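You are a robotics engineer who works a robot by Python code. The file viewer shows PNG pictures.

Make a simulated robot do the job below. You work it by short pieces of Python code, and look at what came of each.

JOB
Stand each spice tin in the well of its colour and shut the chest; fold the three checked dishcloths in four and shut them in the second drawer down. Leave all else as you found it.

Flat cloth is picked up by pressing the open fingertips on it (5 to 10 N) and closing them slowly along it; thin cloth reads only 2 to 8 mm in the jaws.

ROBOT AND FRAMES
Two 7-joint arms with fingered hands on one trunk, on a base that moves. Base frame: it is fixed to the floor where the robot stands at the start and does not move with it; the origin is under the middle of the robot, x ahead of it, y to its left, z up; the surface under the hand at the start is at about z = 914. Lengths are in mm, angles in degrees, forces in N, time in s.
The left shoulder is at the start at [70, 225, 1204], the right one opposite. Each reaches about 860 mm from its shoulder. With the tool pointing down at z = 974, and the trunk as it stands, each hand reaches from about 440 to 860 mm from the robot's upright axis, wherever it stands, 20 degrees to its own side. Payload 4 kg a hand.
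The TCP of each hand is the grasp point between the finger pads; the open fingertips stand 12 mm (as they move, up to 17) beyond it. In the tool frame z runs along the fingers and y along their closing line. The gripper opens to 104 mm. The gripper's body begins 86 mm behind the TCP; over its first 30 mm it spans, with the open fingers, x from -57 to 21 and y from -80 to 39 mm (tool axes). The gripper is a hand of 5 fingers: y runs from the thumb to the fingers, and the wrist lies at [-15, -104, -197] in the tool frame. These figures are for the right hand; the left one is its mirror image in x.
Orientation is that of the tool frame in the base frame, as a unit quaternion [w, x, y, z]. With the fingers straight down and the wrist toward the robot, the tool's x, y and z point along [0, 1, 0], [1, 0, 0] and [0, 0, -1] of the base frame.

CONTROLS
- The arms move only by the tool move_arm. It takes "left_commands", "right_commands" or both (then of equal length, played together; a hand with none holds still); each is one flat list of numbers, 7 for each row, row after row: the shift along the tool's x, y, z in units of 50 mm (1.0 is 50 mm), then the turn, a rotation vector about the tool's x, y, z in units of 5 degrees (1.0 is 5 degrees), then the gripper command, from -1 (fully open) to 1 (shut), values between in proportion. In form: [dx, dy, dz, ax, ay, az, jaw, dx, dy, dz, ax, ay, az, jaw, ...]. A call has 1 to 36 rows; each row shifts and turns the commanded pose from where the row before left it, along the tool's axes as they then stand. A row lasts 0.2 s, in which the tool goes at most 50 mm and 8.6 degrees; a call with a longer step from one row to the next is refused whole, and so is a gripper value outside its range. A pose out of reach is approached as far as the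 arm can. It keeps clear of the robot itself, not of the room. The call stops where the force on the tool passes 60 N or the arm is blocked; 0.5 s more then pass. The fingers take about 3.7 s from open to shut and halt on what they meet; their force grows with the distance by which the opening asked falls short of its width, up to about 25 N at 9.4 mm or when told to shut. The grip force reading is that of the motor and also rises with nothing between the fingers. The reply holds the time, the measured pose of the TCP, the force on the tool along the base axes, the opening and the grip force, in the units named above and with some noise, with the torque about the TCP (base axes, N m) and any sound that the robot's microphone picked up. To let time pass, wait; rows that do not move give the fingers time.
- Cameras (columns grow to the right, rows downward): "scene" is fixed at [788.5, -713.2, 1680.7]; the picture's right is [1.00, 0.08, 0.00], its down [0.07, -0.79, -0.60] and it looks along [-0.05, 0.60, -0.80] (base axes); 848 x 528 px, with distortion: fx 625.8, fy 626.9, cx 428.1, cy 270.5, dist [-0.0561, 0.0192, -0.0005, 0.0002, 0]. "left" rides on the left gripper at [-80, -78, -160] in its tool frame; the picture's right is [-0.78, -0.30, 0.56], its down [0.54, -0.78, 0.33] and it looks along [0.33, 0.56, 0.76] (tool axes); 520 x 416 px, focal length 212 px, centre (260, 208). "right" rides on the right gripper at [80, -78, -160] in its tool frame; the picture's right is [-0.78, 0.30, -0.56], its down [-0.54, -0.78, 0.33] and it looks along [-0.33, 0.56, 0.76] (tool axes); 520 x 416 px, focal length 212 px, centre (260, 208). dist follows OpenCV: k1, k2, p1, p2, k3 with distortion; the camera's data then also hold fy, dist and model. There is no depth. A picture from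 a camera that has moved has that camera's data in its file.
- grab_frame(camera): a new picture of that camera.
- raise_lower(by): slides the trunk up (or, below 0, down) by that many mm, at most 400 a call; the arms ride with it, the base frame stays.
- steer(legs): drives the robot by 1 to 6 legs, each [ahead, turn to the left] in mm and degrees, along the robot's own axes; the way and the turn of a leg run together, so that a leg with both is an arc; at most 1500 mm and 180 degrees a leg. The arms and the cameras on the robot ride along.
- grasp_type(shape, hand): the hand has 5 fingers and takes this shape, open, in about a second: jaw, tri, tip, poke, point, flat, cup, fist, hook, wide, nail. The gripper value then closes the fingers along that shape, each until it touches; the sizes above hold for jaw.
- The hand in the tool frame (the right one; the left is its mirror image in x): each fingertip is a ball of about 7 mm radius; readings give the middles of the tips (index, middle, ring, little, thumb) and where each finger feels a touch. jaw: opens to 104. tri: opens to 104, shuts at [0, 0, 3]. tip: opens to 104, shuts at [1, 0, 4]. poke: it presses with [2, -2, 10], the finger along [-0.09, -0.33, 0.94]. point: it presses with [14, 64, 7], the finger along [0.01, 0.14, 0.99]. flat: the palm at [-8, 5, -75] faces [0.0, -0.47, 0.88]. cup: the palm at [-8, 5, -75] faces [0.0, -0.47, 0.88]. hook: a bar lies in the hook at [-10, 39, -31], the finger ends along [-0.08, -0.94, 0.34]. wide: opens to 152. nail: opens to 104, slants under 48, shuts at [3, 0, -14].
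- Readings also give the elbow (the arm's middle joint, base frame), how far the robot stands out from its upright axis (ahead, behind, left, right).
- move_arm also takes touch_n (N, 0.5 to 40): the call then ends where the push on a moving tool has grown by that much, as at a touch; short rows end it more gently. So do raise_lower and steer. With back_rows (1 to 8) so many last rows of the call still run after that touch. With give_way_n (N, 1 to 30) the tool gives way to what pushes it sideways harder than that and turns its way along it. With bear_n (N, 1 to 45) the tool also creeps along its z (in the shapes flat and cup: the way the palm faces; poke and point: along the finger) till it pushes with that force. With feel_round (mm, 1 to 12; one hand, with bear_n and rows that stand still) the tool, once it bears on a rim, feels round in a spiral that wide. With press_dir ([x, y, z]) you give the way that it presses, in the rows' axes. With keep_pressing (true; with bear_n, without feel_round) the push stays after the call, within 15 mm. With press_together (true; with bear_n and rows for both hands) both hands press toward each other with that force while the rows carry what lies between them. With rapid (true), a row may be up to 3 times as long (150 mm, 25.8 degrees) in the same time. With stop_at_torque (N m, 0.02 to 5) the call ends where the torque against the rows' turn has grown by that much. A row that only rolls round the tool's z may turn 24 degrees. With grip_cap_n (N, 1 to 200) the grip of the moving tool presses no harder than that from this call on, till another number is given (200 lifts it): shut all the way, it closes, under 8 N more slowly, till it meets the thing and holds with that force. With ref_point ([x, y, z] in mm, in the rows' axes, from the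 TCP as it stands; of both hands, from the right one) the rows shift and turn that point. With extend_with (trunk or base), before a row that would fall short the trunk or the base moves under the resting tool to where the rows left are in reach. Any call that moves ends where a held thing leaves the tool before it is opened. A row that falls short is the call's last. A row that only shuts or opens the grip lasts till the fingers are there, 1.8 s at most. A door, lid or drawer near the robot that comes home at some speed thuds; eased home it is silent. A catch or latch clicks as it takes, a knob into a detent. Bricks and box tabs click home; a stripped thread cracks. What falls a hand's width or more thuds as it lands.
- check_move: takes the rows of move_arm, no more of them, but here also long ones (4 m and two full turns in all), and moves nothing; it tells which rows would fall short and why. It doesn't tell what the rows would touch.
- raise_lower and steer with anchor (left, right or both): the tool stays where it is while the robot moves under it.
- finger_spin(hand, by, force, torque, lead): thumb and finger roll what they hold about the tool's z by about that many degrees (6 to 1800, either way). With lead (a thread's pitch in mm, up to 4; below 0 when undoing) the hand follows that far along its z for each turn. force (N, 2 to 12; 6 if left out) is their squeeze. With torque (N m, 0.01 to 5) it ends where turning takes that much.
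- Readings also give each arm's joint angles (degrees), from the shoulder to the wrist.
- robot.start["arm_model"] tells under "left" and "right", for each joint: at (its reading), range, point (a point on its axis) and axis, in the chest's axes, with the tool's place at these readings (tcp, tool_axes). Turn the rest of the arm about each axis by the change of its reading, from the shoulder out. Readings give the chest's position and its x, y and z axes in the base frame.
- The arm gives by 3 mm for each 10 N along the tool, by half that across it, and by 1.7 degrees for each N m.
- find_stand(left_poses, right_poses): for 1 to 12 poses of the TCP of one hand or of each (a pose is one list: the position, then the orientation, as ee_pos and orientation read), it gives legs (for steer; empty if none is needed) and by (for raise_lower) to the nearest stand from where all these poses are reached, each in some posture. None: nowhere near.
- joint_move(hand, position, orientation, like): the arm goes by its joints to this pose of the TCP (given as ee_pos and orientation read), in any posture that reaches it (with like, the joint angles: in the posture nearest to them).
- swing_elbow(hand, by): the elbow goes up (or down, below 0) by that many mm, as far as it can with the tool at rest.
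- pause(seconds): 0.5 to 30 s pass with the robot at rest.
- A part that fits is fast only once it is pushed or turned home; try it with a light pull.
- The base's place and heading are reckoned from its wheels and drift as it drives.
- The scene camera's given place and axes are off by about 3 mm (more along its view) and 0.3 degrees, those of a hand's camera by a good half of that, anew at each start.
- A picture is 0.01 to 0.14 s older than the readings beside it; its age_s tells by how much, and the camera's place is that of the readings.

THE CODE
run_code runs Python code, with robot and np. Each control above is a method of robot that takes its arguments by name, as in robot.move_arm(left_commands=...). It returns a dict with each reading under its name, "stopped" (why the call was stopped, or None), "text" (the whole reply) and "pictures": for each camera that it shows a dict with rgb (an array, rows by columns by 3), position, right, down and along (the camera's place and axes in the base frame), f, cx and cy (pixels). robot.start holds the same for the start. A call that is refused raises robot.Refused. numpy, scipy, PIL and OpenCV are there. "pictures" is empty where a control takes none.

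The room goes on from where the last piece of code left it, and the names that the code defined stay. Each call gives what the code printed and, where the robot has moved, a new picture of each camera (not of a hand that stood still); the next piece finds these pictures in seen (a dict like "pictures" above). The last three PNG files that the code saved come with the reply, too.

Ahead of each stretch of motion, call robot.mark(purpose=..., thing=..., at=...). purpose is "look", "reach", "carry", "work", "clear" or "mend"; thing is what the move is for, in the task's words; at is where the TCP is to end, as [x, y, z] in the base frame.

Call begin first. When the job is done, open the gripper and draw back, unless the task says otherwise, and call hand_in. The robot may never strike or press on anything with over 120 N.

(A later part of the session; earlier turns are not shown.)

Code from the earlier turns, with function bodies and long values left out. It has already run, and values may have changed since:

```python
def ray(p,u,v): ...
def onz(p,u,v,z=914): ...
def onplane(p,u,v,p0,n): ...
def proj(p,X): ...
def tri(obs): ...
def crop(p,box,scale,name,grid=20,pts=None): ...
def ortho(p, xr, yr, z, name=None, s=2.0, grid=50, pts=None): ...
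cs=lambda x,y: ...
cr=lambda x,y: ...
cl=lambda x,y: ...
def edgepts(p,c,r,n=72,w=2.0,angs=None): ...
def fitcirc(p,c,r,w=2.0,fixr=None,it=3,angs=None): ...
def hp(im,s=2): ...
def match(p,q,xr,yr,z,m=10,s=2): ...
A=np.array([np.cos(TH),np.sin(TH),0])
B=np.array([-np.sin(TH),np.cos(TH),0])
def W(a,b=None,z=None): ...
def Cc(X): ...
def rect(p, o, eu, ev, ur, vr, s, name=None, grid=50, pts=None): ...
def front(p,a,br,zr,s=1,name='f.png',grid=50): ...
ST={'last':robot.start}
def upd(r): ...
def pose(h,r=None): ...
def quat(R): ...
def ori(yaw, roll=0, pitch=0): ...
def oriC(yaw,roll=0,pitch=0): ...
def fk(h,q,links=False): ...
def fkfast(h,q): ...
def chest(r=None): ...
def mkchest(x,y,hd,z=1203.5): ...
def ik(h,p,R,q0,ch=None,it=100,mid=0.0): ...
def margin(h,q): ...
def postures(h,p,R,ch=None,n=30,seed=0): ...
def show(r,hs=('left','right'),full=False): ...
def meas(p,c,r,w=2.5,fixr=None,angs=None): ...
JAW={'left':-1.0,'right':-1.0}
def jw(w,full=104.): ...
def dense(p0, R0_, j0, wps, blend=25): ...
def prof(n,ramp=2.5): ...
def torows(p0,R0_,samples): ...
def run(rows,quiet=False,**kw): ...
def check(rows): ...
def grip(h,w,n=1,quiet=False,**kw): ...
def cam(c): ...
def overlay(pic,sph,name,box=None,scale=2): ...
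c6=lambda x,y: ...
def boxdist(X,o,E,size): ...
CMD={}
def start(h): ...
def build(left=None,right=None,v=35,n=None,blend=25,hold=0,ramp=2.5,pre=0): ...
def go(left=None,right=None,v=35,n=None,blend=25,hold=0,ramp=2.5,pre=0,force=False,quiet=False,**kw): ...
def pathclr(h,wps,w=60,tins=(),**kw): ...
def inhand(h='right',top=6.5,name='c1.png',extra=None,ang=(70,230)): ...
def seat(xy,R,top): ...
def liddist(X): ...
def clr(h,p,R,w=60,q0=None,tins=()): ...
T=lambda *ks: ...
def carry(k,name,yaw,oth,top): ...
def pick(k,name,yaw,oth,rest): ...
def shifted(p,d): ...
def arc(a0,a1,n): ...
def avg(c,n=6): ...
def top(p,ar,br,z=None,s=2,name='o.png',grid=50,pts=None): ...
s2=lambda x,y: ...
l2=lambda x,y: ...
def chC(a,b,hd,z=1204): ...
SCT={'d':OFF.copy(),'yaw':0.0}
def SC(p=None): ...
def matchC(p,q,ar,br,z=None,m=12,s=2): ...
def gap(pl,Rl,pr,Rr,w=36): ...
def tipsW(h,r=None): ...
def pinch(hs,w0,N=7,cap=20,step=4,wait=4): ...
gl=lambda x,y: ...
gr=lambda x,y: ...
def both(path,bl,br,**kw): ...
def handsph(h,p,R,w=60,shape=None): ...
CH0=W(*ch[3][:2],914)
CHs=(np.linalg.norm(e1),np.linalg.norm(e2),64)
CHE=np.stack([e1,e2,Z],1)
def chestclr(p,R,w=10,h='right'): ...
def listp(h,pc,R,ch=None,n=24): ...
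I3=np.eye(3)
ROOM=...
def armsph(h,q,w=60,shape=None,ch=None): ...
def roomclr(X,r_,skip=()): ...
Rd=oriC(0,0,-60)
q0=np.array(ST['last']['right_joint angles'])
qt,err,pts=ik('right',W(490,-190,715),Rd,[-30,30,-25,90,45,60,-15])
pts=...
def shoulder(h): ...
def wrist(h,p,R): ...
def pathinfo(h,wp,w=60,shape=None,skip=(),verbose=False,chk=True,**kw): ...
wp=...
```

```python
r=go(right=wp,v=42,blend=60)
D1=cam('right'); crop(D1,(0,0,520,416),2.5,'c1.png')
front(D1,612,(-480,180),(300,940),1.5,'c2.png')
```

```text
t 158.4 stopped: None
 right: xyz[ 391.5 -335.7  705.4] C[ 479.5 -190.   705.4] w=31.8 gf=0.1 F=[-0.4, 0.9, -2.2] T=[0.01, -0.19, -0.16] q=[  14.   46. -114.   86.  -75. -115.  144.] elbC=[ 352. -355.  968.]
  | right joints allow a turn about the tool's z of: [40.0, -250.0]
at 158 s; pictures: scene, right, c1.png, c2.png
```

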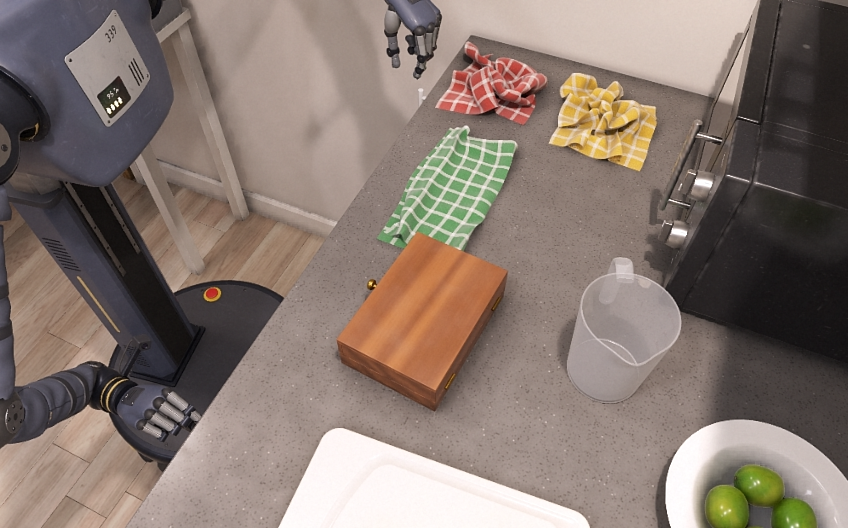

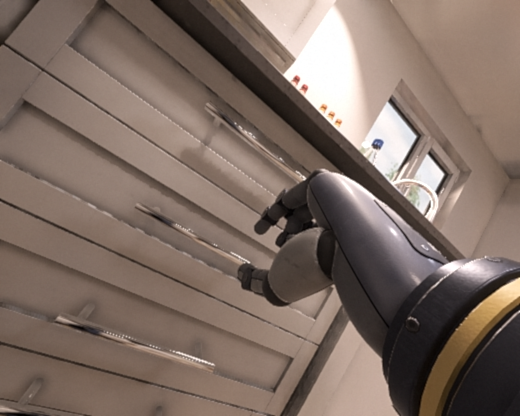

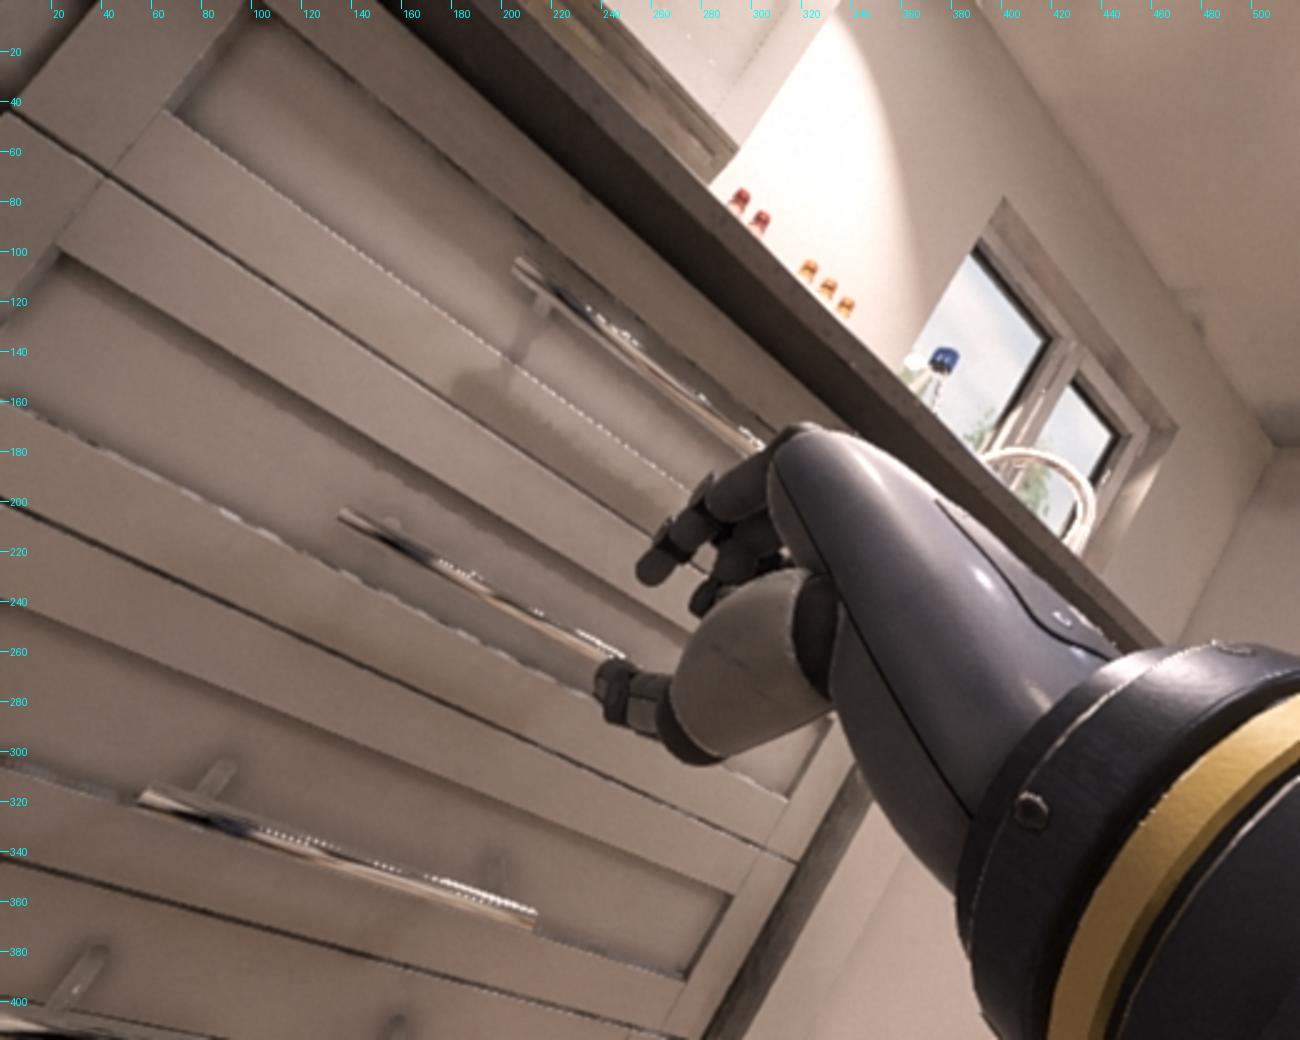

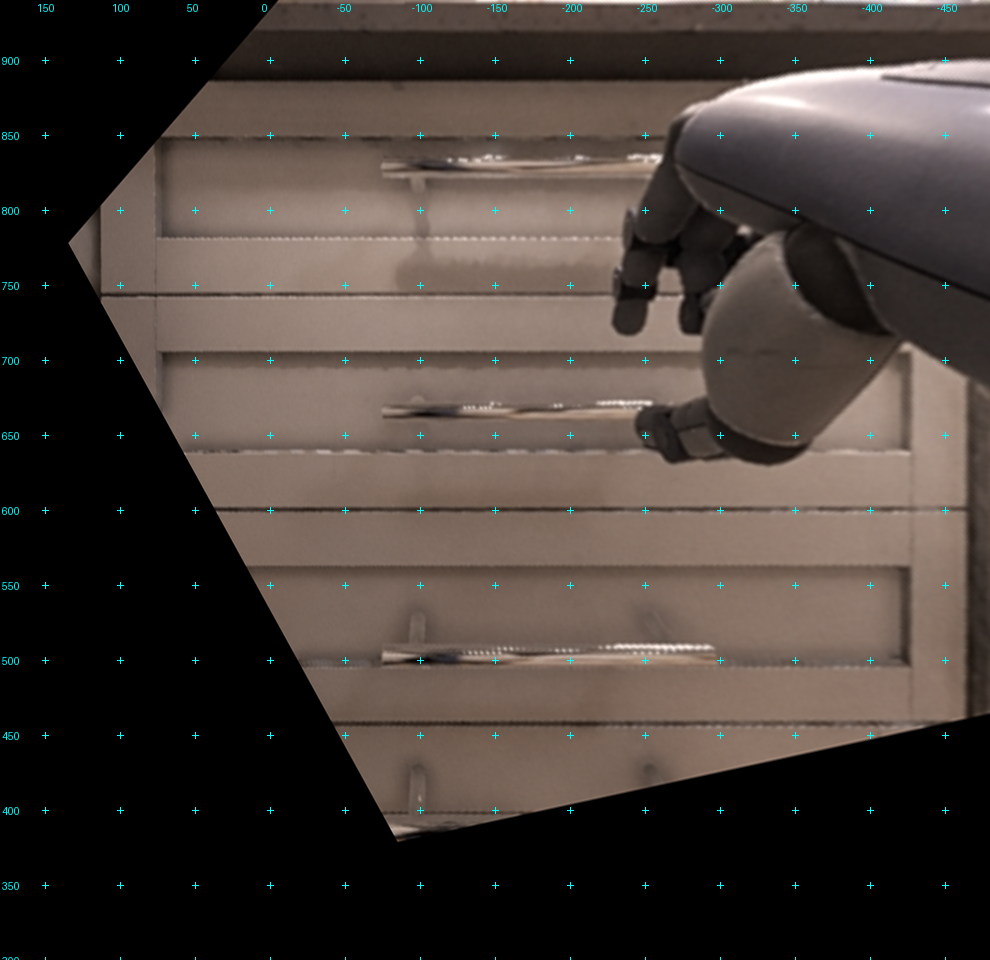

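```python
r=upd(robot.grasp_type(shape='hook',hand='right')); JAW['right']=-1.0
print(r['right_fingertips'],r['right_grip_width'])
ft=np.array(r['right_fingertips']); bar_t=np.array([-10,39,-31.])
for pitch in (-50,-60):
    R=oriC(0,0,pitch); print(pitch,'tips rel. bar (a,b,z)',Cc((ft-bar_t)@R.T).round())
    pg=W(582,-178,672)-R@bar_t; print(Cc(pg))
    rows,sam=build(right=[(pg+W(-40,0,45),R,None),(pg+W(0,0,40),None,None),(pg,None,None),(pg+W(-280,0,0),None,None)],v=40); print(check(rows))
```

```text
[[8.3, 34.8, -13.6], [-9.6, 40.6, -8.2], [-27.8, 32.2, -15.2], [-47.6, 24.0, -27.9], [49.6, 49.1, -41.7]] 40.0
-50 tips rel. bar (a,b,z) [[ 11.  18. -14.]
 [ 18.   0. -13.]
 [  8. -18. -15.]
 [ -7. -38. -13.]
 [ -2.  60.  15.]]
[ 580.7 -168.   622.2]
True
-60 tips rel. bar (a,b,z) [[ 13.  18. -12.]
 [ 21.   0. -10.]
 [ 10. -18. -14.]
 [ -5. -38. -15.]
 [ -4.  60.  14.]]
[ 589.3 -168.   622.7]
True
at 160 s; pictures: scene, right
```

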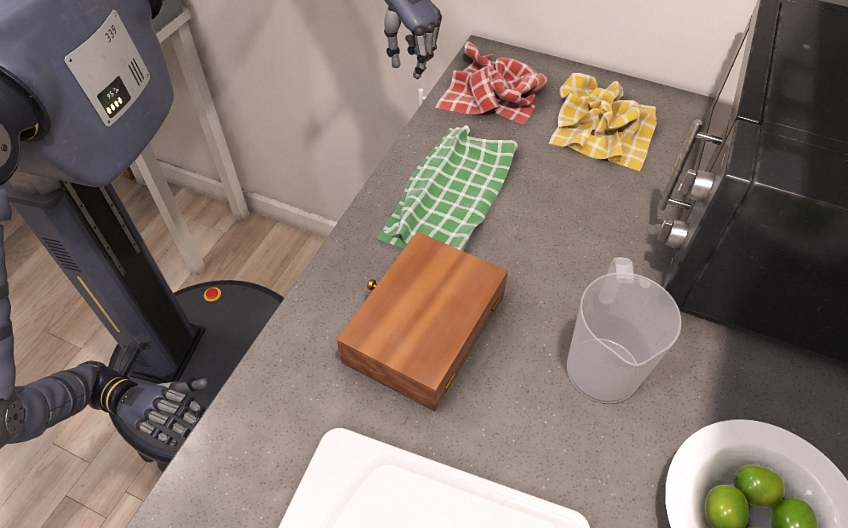

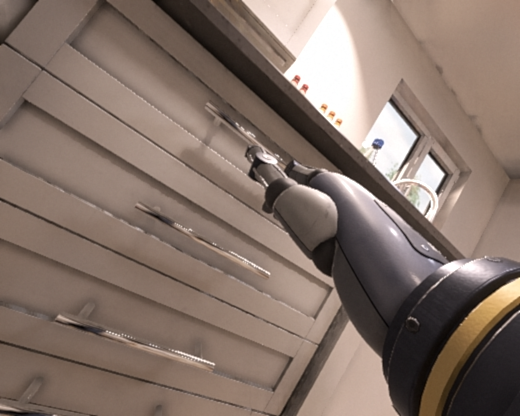

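```python
Rh=oriC(15,0,-60); print(Cc((ft-bar_t)@Rh.T).round())
BAR=np.array([582,-178,672.]); ph=W(BAR)-Rh@bar_t
wp=[(ph+W(-40,0,38),Rh,None),(ph+W(2,0,31),None,None),(ph+W(5,0,12),None,None),(ph+W(5,0,0),None,None)]
r=go(right=wp,v=16,blend=10); print(r['right_fingertips'])
D2=cam('right'); crop(D2,(130,80,400,300),4,'c1.png',pts=proj(D2,W(np.array([[582,b_,672] for b_ in range(-278,-77,20)]))))
```

```text
[[  8.  21. -12.]
 [ 20.   6. -10.]
 [ 15. -15. -14.]
 [  5. -38. -15.]
 [-19.  56.  14.]]
t 162.9 stopped: None
 right: xyz[ 507.5 -351.   623.2] C[ 594.1 -166.7  623.2] w=40.0 gf=0.2 F=[2.7, 0.0, 0.9] T=[0.27, 0.1, 0.0] q=[  15.   36. -102.   52.  -85.  -90.  166.] elbC=[ 363. -304.  935.]
  | right_touch: [-, -, -, [-47.8, 28.7, -37.8], -]
  | right joints allow a turn about the tool's z of: [10.0, -130.0]
[[8.6, 32.9, -16.2], [-10.5, 37.2, -10.2], [-28.4, 31.4, -15.8], [-46.8, 21.0, -29.9], [50.4, 47.8, -40.9]]
at 163 s; pictures: scene, right, c1.png
```

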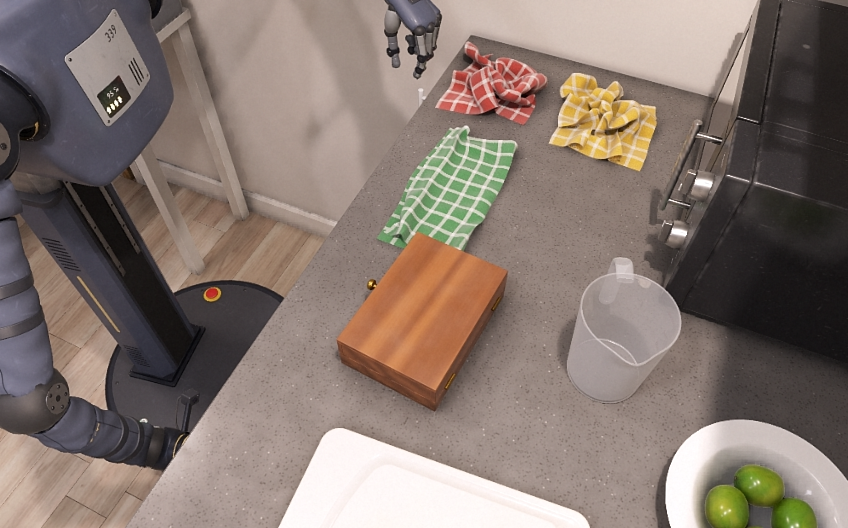

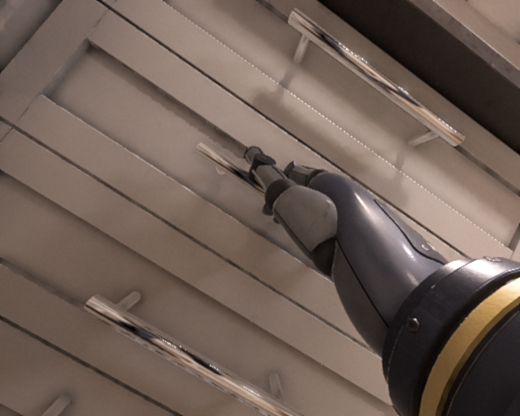

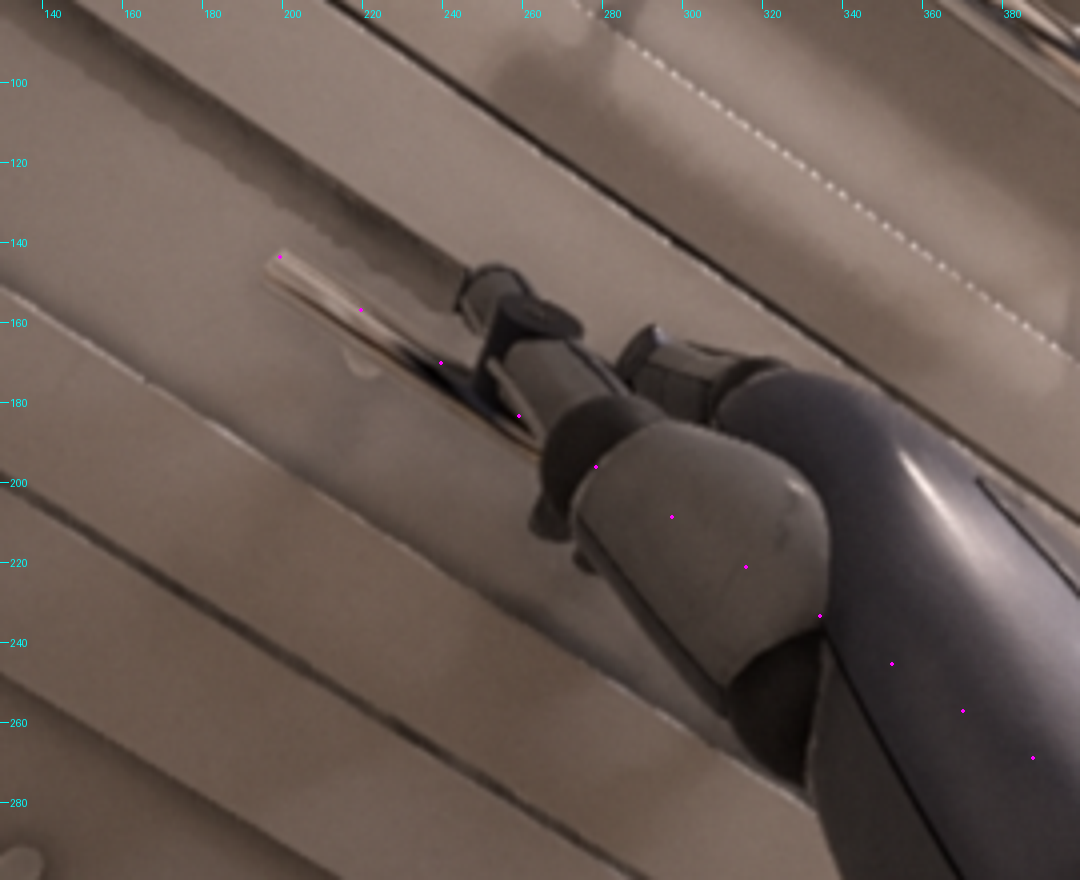

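```python
ph=ph+W(0,0,-2.5)
rows,sam=build(right=[(ph,Rh,None),(ph+W(-275,0,0),None,None)],v=22); assert check(rows)
robot.mark(purpose='work',thing='second drawer',at=list(map(float,ph+W(-275,0,0))))
r=go(right=[(ph+W(2,0,0),Rh,None),(ph+W(-40,0,0),None,None)],v=7,blend=2)
print(r['right_fingertips'])
if not r['stopped'] and r.get('right_touch') and np.linalg.norm(r['right_contact_force'])<30:
    r=go(right=[(ph+W(-275,0,0),Rh,None)],v=20,ramp=4)
```

```text
t 165.2 stopped: None
 right: xyz[ 465.1 -337.   621.3] C[ 549.5 -167.2  621.3] w=39.8 gf=0.0 F=[3.8, -2.0, 3.8] T=[0.09, 0.14, 0.11] q=[  11.   37. -102.   54.  -87.  -94.  163.] elbC=[ 344. -312.  933.]
  | right_touch: [-, -, -, [-49.4, 34.2, -43.2], -]
  | right joints allow a turn about the tool's z of: [10.0, -130.0]
[[7.4, 32.8, -16.6], [-10.5, 37.2, -10.2], [-28.4, 31.4, -15.8], [-46.8, 21.0, -29.9], [50.4, 47.8, -40.9]]
t 168.9 stopped: None
 right: xyz[ 241.4 -260.6  619.9] C[ 313.1 -167.8  619.9] w=39.8 gf=0.1 F=[4.7, -1.4, 4.5] T=[-0.06, 0.13, 0.21] q=[ -17.   28.  -91.   45. -102. -111.  160.] elbC=[ 203. -295.  919.]
  | right_touch: [-, -, -, [-48.6, 34.2, -43.9], -]
  | right joints allow a turn about the tool's z of: [10.0, -320.0]
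at 169 s; pictures: scene, right
```

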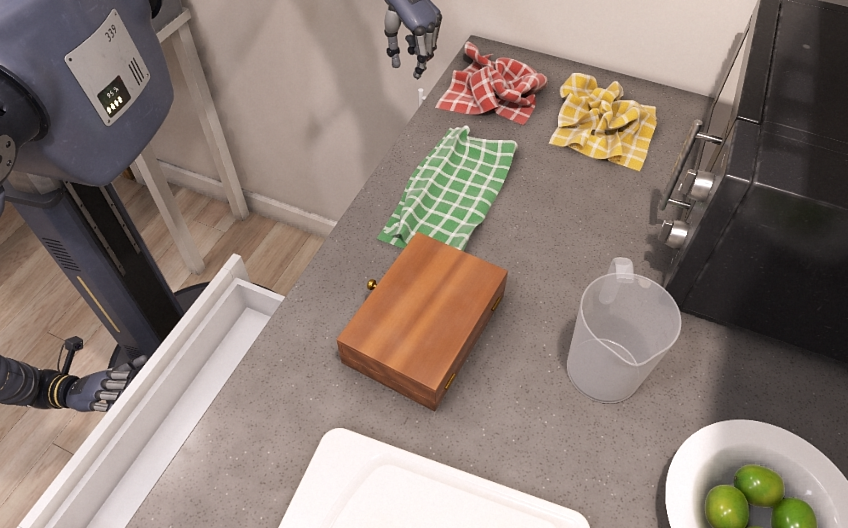

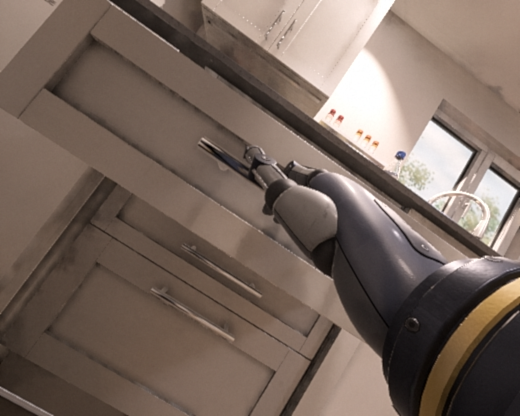

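```python
S12=SC(seen['scene']); crop(S12,(170,235,330,395),6,'c1.png',grid=10)
for nm,uv,z in (('front top outer corner',(235.5,253.5),744),('front top inner corner',(241,256),744)):
    print(nm,Cc(onz(S12,*uv,z)))
```

```text
front top outer corner [345.9 122.5 744. ]
front top inner corner [359.1 121.6 744. ]
at 169 s; pictures: c1.png
```

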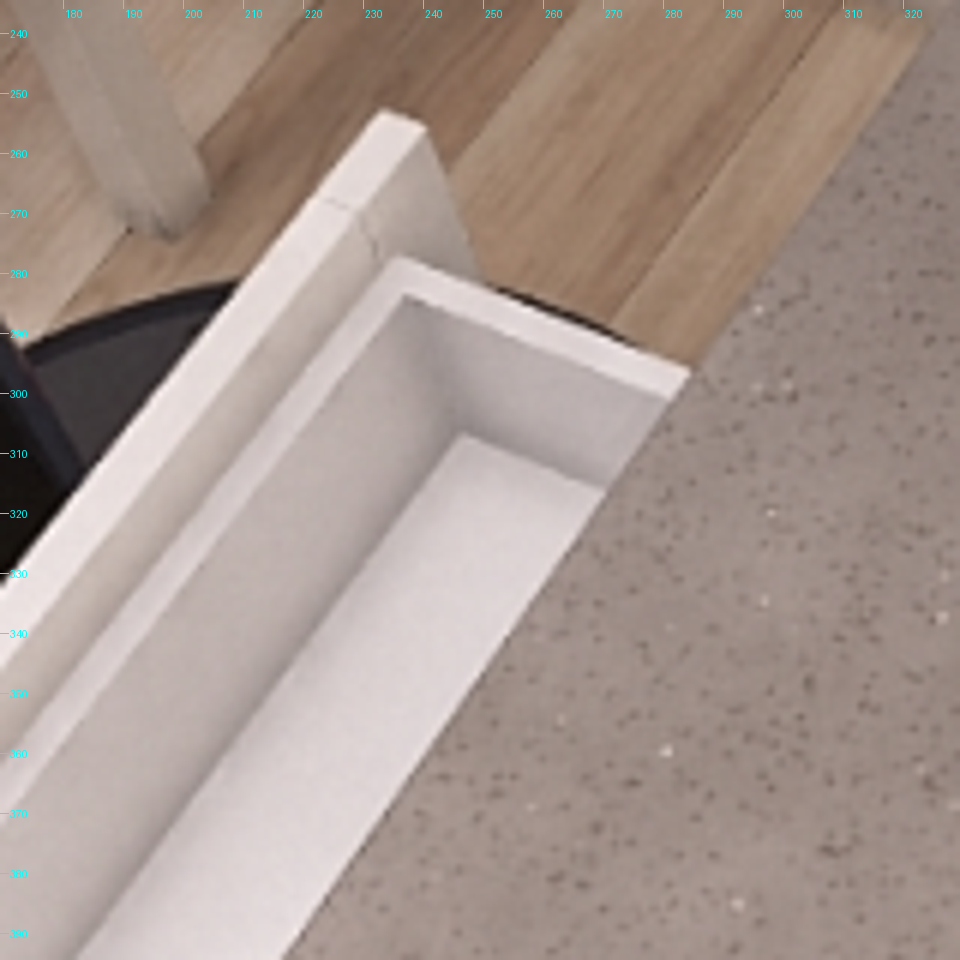

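```python
d6=lambda x,y:(170+x/6-.5,235+y/6-.5)
o1=Cc(onz(S12,*d6(383,109),744));o2=Cc(onz(S12,*d6(426,127),744)); print(o1,o2)
bo=Cc(onplane(S12,*d6(400,256),W(o2),A)); print('box outer top corner',bo)
bi=Cc(onz(S12,*d6(405,294),bo[2])); print('inner top corner',bi)
print('floor corner',Cc(onplane(S12,*d6(464,433),W(bi),A)),Cc(onplane(S12,*d6(464,433),W(bi),B)))
ROOM['front2']=((342,-478,597),(20,600,147)); ROOM['bar2']=((298,-280,663),(14,204,14))
ROOM['handles']=((575,-280,808),(45,204,14))
ROOM['sideL']=((360,bi[1],610),(260,14,bo[2]-610)); ROOM['sideR']=((360,-356-bi[1]-14,610),(260,14,bo[2]-610)); ROOM['inner']=((360,-450,610),(15,545,bo[2]-610))
p,R=pose('right')
wp=[(p+W(8,0,6),None,None),(p+W(8,0,36),None,None),(p+W(-25,0,60),None,None),(W(310,-130,790),oriC(20,0,-45),None),(W(450,20,820),oriC(40,0,-10),None),(W(485,80,900),oriC(55),None),(W(520,140,1010),oriC(70),None),(W(720,287,1000),oriC(90),None)]
print(pathinfo('right',wp,40,'jaw',v=42,blend=40,verbose=True))
```

```text
[340.8 122.5 744. ] [357.8 121.9 744. ]
box outer top corner [357.8  93.  710.6]
inner top corner [367.9  81.  710.6]
floor corner [367.9  81.6 630.3] [368.6  81.  631.6]
[ 321. -168.  629.] 0 [ -17.   32.  -90.   51. -104. -110.  157.] [ 209. -309.  926.] {'counter': 312, 'cab': 254, 'fridge': 348, 'handles': 271, 'front2': -9, 'bar2': -1, 'sideL': 235, 'sideR': 213, 'inner': 9, 'chest': 445}
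[ 317. -168.  657.] 0 [ -18.   37.  -89.   62. -106. -109.  151.] [ 211. -336.  943.] {'counter': 305, 'cab': 259, 'fridge': 351, 'handles': 261, 'front2': -4, 'bar2': 11, 'sideL': 235, 'sideR': 215, 'inner': 14, 'chest': 443}
[ 292. -166.  684.] 0 [ -22.   40.  -89.   69. -110. -110.  146.] [ 203. -353.  959.] {'counter': 312, 'cab': 283, 'fridge': 363, 'handles': 271, 'front2': 20, 'bar2': 9, 'sideL': 237, 'sideR': 228, 'inner': 38, 'chest': 450}
[ 296. -154.  721.] 0 [ -23.   49.  -90.   87. -111. -104.  138.] [ 217. -388.  990.] {'counter': 287, 'cab': 276, 'fridge': 350, 'handles': 254, 'front2': 13, 'bar2': 17, 'sideL': 225, 'sideR': 242, 'inner': 43, 'chest': 427}
[ 304. -140.  759.] 0 [ -24.   56.  -90.  102. -110.  -97.  130.] [ 231. -413. 1021.] {'counter': 261, 'cab': 266, 'fridge': 333, 'handles': 238, 'front2': 27, 'bar2': 53, 'sideL': 218, 'sideR': 259, 'inner': 65, 'chest': 402}
[ 318. -122.  786.] 0 [ -23.   61.  -90.  114. -107.  -90.  124.] [ 245. -429. 1043.] {'counter': 235, 'cab': 250, 'fridge': 308, 'handles': 220, 'front2': 37, 'bar2': 81, 'sideL': 206, 'sideR': 273, 'inner': 72, 'chest': 375}
[342. -96. 797.] 0 [ -20.   65.  -88.  125. -100.  -79.  116.] [ 261. -436. 1056.] {'counter': 202, 'cab': 223, 'fridge': 271, 'handles': 193, 'front2': 31, 'bar2': 94, 'sideL': 184, 'sideR': 280, 'inner': 69, 'chest': 339}
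[368. -68. 802.] 0 [-17.  66. -85. 133. -87. -69. 106.] [ 275. -437. 1059.] {'counter': 167, 'cab': 192, 'fridge': 231, 'handles': 165, 'front2': 34, 'bar2': 107, 'sideL': 161, 'sideR': 285, 'inner': 68, 'chest': 301}
[394. -40. 808.] 0 [-11.  65. -81. 140. -68. -61.  92.] [ 289. -433. 1052.] {'counter': 134, 'cab': 158, 'fridge': 189, 'handles': 135, 'front2': 44, 'bar2': 127, 'sideL': 141, 'sideR': 285, 'inner': 76, 'chest': 267}
[420. -12. 814.] 12 [ -4.  61. -76. 141. -47. -57.  77.] [ 307. -417. 1029.] {'counter': 104, 'cab': 125, 'fridge': 144, 'handles': 110, 'front2': 54, 'bar2': 146, 'sideL': 114, 'sideR': 269, 'inner': 77, 'chest': 239}
[444.  15. 824.] 22 [  7.  55. -73. 141. -20. -60.  62.] [ 341. -392. 1005.] {'counter': 72, 'cab': 88, 'fridge': 98, 'handles': 98, 'front2': 79, 'bar2': 176, 'sideL': 97, 'sideR': 246, 'inner': 94, 'chest': 208}
[462.  40. 847.] 27 [ 19.  50. -71. 141.   1. -67.  49.] [ 385. -363.  992.] {'counter': 39, 'cab': 60, 'fridge': 58, 'handles': 111, 'front2': 113, 'bar2': 219, 'sideL': 107, 'sideR': 239, 'inner': 128, 'chest': 180}
[475.  63. 878.] 22 [ 30.  43. -68. 141.  20. -76.  42.] [ 433. -327.  991.] {'counter': 17, 'cab': 44, 'fridge': 38, 'handles': 146, 'front2': 153, 'bar2': 266, 'sideL': 141, 'sideR': 249, 'inner': 171, 'chest': 162}
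[488.  85. 911.] 9 [ 39.  38. -65. 141.  34. -83.  38.] [ 473. -297. 1002.] {'counter': 25, 'cab': 55, 'fridge': 44, 'handles': 155, 'front2': 191, 'bar2': 308, 'sideL': 184, 'sideR': 271, 'inner': 212, 'chest': 161}
[499. 105. 945.] 0 [ 46.  35. -63. 141.  43. -86.  36.] [ 501. -277. 1019.] {'counter': 42, 'cab': 73, 'fridge': 72, 'handles': 158, 'front2': 226, 'bar2': 339, 'sideL': 223, 'sideR': 296, 'inner': 249, 'chest': 159}
[511. 124. 980.] 0 [ 54.  31. -61. 137.  52. -86.  33.] [ 529. -254. 1042.] {'counter': 63, 'cab': 90, 'fridge': 105, 'handles': 173, 'front2': 262, 'bar2': 372, 'sideL': 258, 'sideR': 327, 'inner': 286, 'chest': 157}
[ 529.  144. 1003.] 0 [ 60.  28. -60. 131.  59. -85.  28.] [ 547. -235. 1062.] {'counter': 80, 'cab': 102, 'fridge': 128, 'handles': 190, 'front2': 293, 'bar2': 399, 'sideL': 283, 'sideR': 354, 'inner': 317, 'chest': 149}
[ 558.  168. 1008.] 0 [ 63.  26. -61. 122.  62. -81.  21.] [ 558. -218. 1074.] {'counter': 80, 'cab': 99, 'fridge': 133, 'handles': 201, 'front2': 315, 'bar2': 411, 'sideL': 290, 'sideR': 372, 'inner': 338, 'chest': 130}
[ 591.  192. 1006.] 0 [ 65.  22. -62. 112.  66. -78.  13.] [ 566. -199. 1083.] {'counter': 78, 'cab': 93, 'fridge': 131, 'handles': 209, 'front2': 337, 'bar2': 420, 'sideL': 293, 'sideR': 390, 'inner': 359, 'chest': 116}
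[ 624.  217. 1005.] 0 [ 67.  19. -63. 101.  69. -75.   3.] [ 573. -175. 1092.] {'counter': 77, 'cab': 92, 'fridge': 130, 'handles': 218, 'front2': 347, 'bar2': 428, 'sideL': 298, 'sideR': 410, 'inner': 374, 'chest': 116}
[ 658.  241. 1003.] 0 [ 70.  14. -64.  89.  73. -73.  -6.] [ 578. -147. 1102.] {'counter': 75, 'cab': 90, 'fridge': 131, 'handles': 228, 'front2': 356, 'bar2': 435, 'sideL': 307, 'sideR': 435, 'inner': 383, 'chest': 104}
[ 691.  266. 1001.] 0 [ 72.   8. -64.  76.  77. -72. -17.] [ 581. -113. 1114.] {'counter': 73, 'cab': 88, 'fridge': 138, 'handles': 240, 'front2': 365, 'bar2': 442, 'sideL': 321, 'sideR': 465, 'inner': 393, 'chest': 102}
[ 712.  281. 1000.] 0 [ 74.   4. -63.  66.  79. -72. -25.] [ 580.  -88. 1124.] {'counter': 72, 'cab': 87, 'fridge': 145, 'handles': 250, 'front2': 370, 'bar2': 448, 'sideL': 333, 'sideR': 489, 'inner': 400, 'chest': 108}
[ 720.  287. 1000.] 0 [ 75.   2. -63.  61.  80. -72. -28.] [ 580.  -78. 1128.] {'counter': 72, 'cab': 87, 'fridge': 148, 'handles': 254, 'front2': 373, 'bar2': 450, 'sideL': 337, 'sideR': 499, 'inner': 403, 'chest': 112}
CHECK right hand would fall short: row 11, 12, 13, 14, 15, 16, 17, 18 (row 11: joint 4 at its end (1 is at the shoulder); short by 35.0 mm and 7.0 degrees; another posture of the arm reaches the last pose; with extend_with the robot looks for a place from which the rows are in reach)
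right fingertips at the last pose, as now bent (base frame): [[775.0, 65.0, 1024.0], [793.0, 62.0, 1017.0], [808.0, 51.0, 1023.0], [823.0, 35.0, 1038.0], [740.0, 92.0, 1048.0]]
(24, 226, 595, {'counter': 17, 'cab': 44, 'fridge': 38, 'handles': 98, 'front2': -9, 'bar2': -1, 'sideL': 97, 'sideR': 213, 'inner': 9, 'chest': 102}, False)
at 169 s; pictures: scene
```

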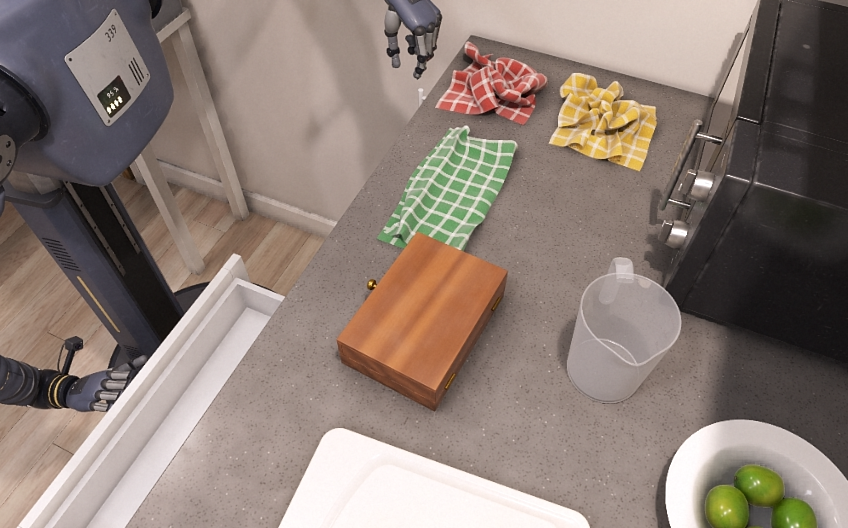

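```python
wp=[(p+W(7,0,6),None,None),(p+W(7,0,36),None,None),(p+W(-20,0,60),None,None),(W(315,-120,785),oriC(20,0,-42),None),(W(455,60,795),oriC(22,0,-5),None),(W(482,100,865),oriC(25,6),None),(W(510,135,1005),oriC(35,6),None),(W(700,275,1015),oriC(85),None),(W(722,286.5,995),oriC(90),None)]
info=pathinfo('right',wp,40,'jaw',v=42,blend=40); print(info)
if info[-1]:
    robot.mark(purpose='clear',thing='handle of the second drawer',at=list(map(float,p+W(-20,0,60))))
    r=go(right=wp[:2],v=14,blend=6,quiet=True)
    robot.mark(purpose='reach',thing='green dishcloth',at=list(map(float,W(722,286.5,928))))
    r=go(right=wp[2:],v=42,blend=40)
    r=upd(robot.grasp_type(shape='tip',hand='right')); JAW['right']=-1.0
    GR=cam('right'); top(GR,(590,850),(100,500),s=2.5,name='c1.png',z=918)
```

```text
(25, 249, 595, {'counter': 26, 'cab': 54, 'fridge': 28, 'handles': 115, 'front2': -8, 'bar2': -2, 'sideL': 84, 'sideR': 202, 'inner': 10, 'chest': 104}, True)
t 175.8 stopped: None
 right: xyz[ 773.4   29.7 1002. ] C[ 721.6  279.9 1002. ] w=39.8 gf=0.0 F=[-1.0, 0.2, -1.3] T=[0.21, -0.09, -0.17] q=[ 68.  -1. -50.  63.  69. -79. -30.] elbC=[ 567.  -68. 1096.]
  | right joints allow a turn about the tool's z of: [110.0, -40.0]
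at 177 s; pictures: scene, right, c1.png
```

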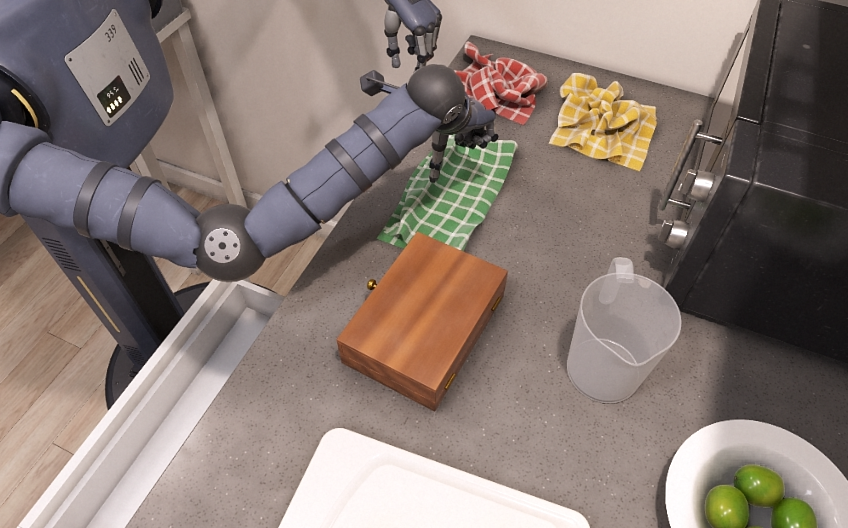

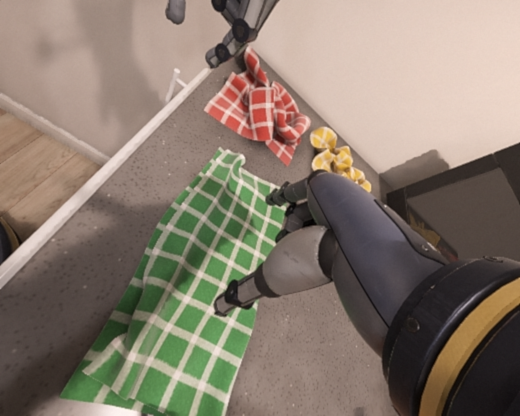

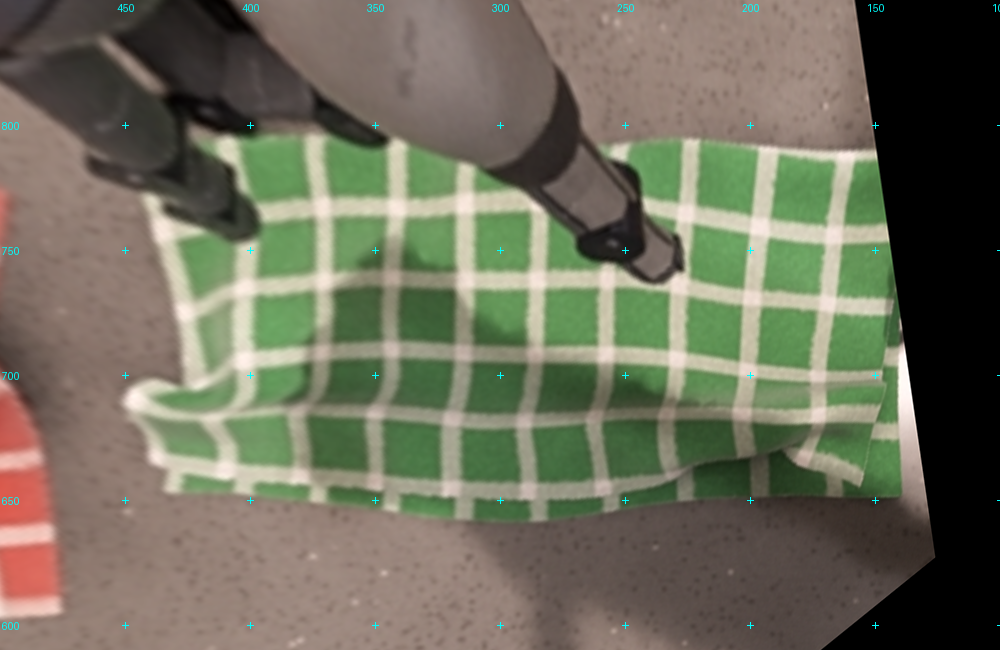

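```python
CMD.clear()
r=go(right=[(W(719,286.5,950),oriC(90),jw(46)),(W(719,286.5,932),None,None)],v=9,n=11)
print(r['right_fingertips'],Cc(tipsW('right')[[0,4]]))
robot.mark(purpose='work',thing='green dishcloth',at=list(map(float,W(719,286.5,926))))
r=pinch(['right'],46,N=8,step=5,wait=3); print(r['right_fingertips'])
GR=cam('right'); crop(GR,(130,130,330,370),4,'c1.png')
```

```text
t 179.2 stopped: None
 right: xyz[773.7  37.5 931.9] C[719.3 287.3 931.9] w=43.0 gf=0.1 F=[-1.5, 0.2, -1.6] T=[0.25, -0.12, -0.17] q=[ 63.  -2. -52.  59.  67. -73. -35.] elbC=[ 553.  -62. 1067.]
  | right joints allow a turn about the tool's z of: [110.0, -30.0]
[[-0.6, 30.1, 3.5], [-8.1, -3.8, -46.2], [-24.8, -6.8, -54.9], [-36.7, -8.3, -60.6], [-0.3, -31.0, 3.5]] [[719.7 317.5 928.4]
 [719.8 256.4 928.4]]
t 183.6 stopped: None
 right: xyz[772.6  39.  925. ] C[717.8 288.4 925. ] w=13.8 gf=20.7 F=[-1.8, 0.2, 8.8] T=[0.15, -0.02, 0.01] q=[ 62.  -2. -52.  59.  66. -72. -35.] elbC=[ 552.  -62. 1063.]
  | left_mean force: [-1.64, 0.78, 0.19]
  | right_mean force: [-1.14, -0.1, 6.71]
  | right joints allow a turn about the tool's z of: [100.0, -30.0]
[[1.5, 8.5, 2.3], [-8.0, -2.0, -57.6], [-25.0, -4.0, -65.0], [-36.8, -6.0, -69.7], [-0.5, -5.9, 0.1]]
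at 184 s; pictures: scene, right, c1.png
```

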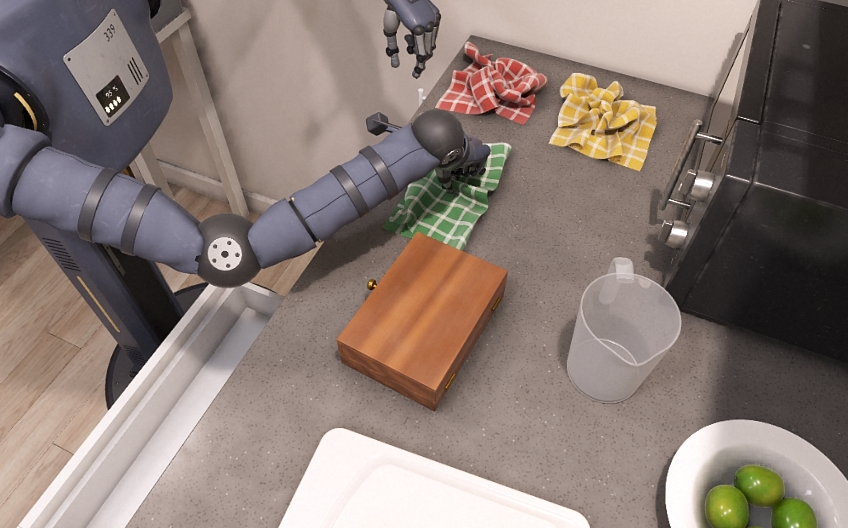

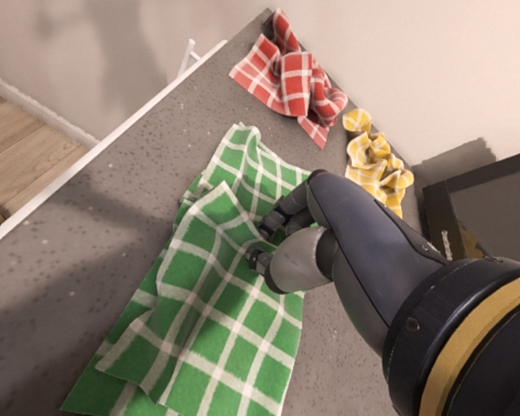

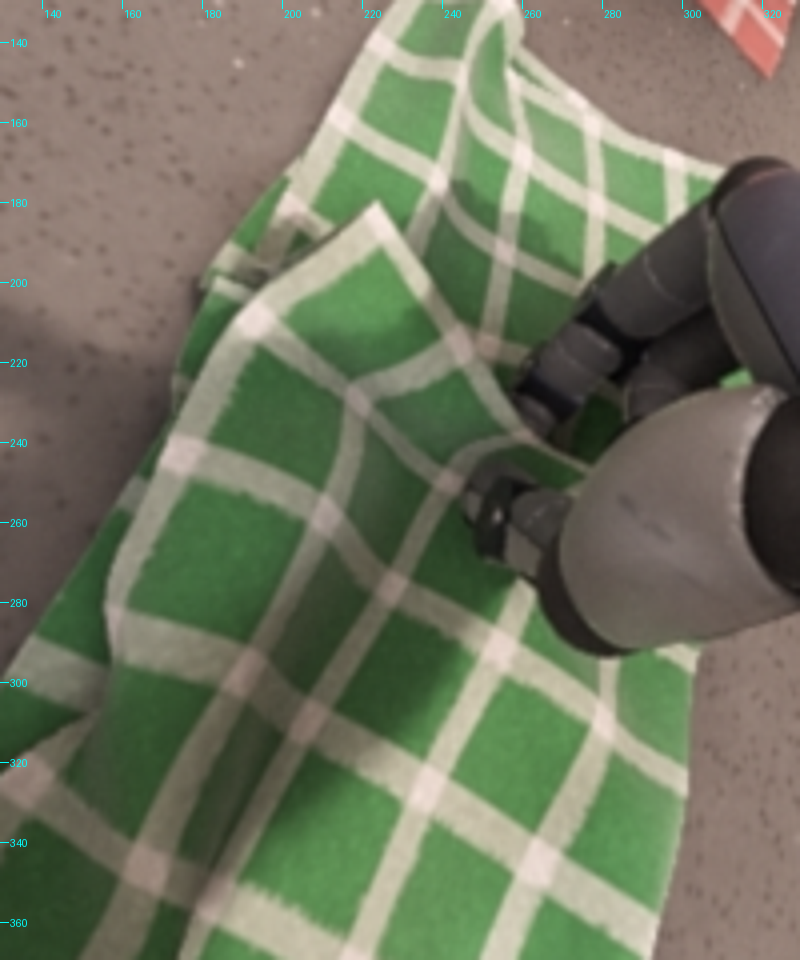

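```python
r=go(right=[(W(718,287,1090),oriC(90),None)],v=16); print(r['right_fingertips'])
S13=SC(); GR=cam('right'); GL=cam('left')
crop(S13,(380,60,540,260),5,'c1.png'); crop(GR,(100,130,330,370),4,'c2.png'); crop(GL,(240,20,480,260),4,'c3.png')
```

```text
t 186.5 stopped: None
 right: xyz[ 773.    37.4 1084.3] C[ 718.7  287.  1084.3] w=13.0 gf=19.9 F=[-0.6, 0.1, -2.4] T=[0.21, -0.08, -0.19] q=[ 80.  -2. -54.  59.  78. -82. -26.] elbC=[ 581.  -60. 1162.]
  | right joints allow a turn about the tool's z of: [120.0, -30.0]
[[2.5, 9.1, 2.0], [-8.0, -2.0, -57.6], [-24.5, -3.7, -65.4], [-36.6, -5.8, -70.4], [-0.5, -5.9, 0.1]]
at 188 s; pictures: scene, right, c1.png, c2.png, c3.png
```

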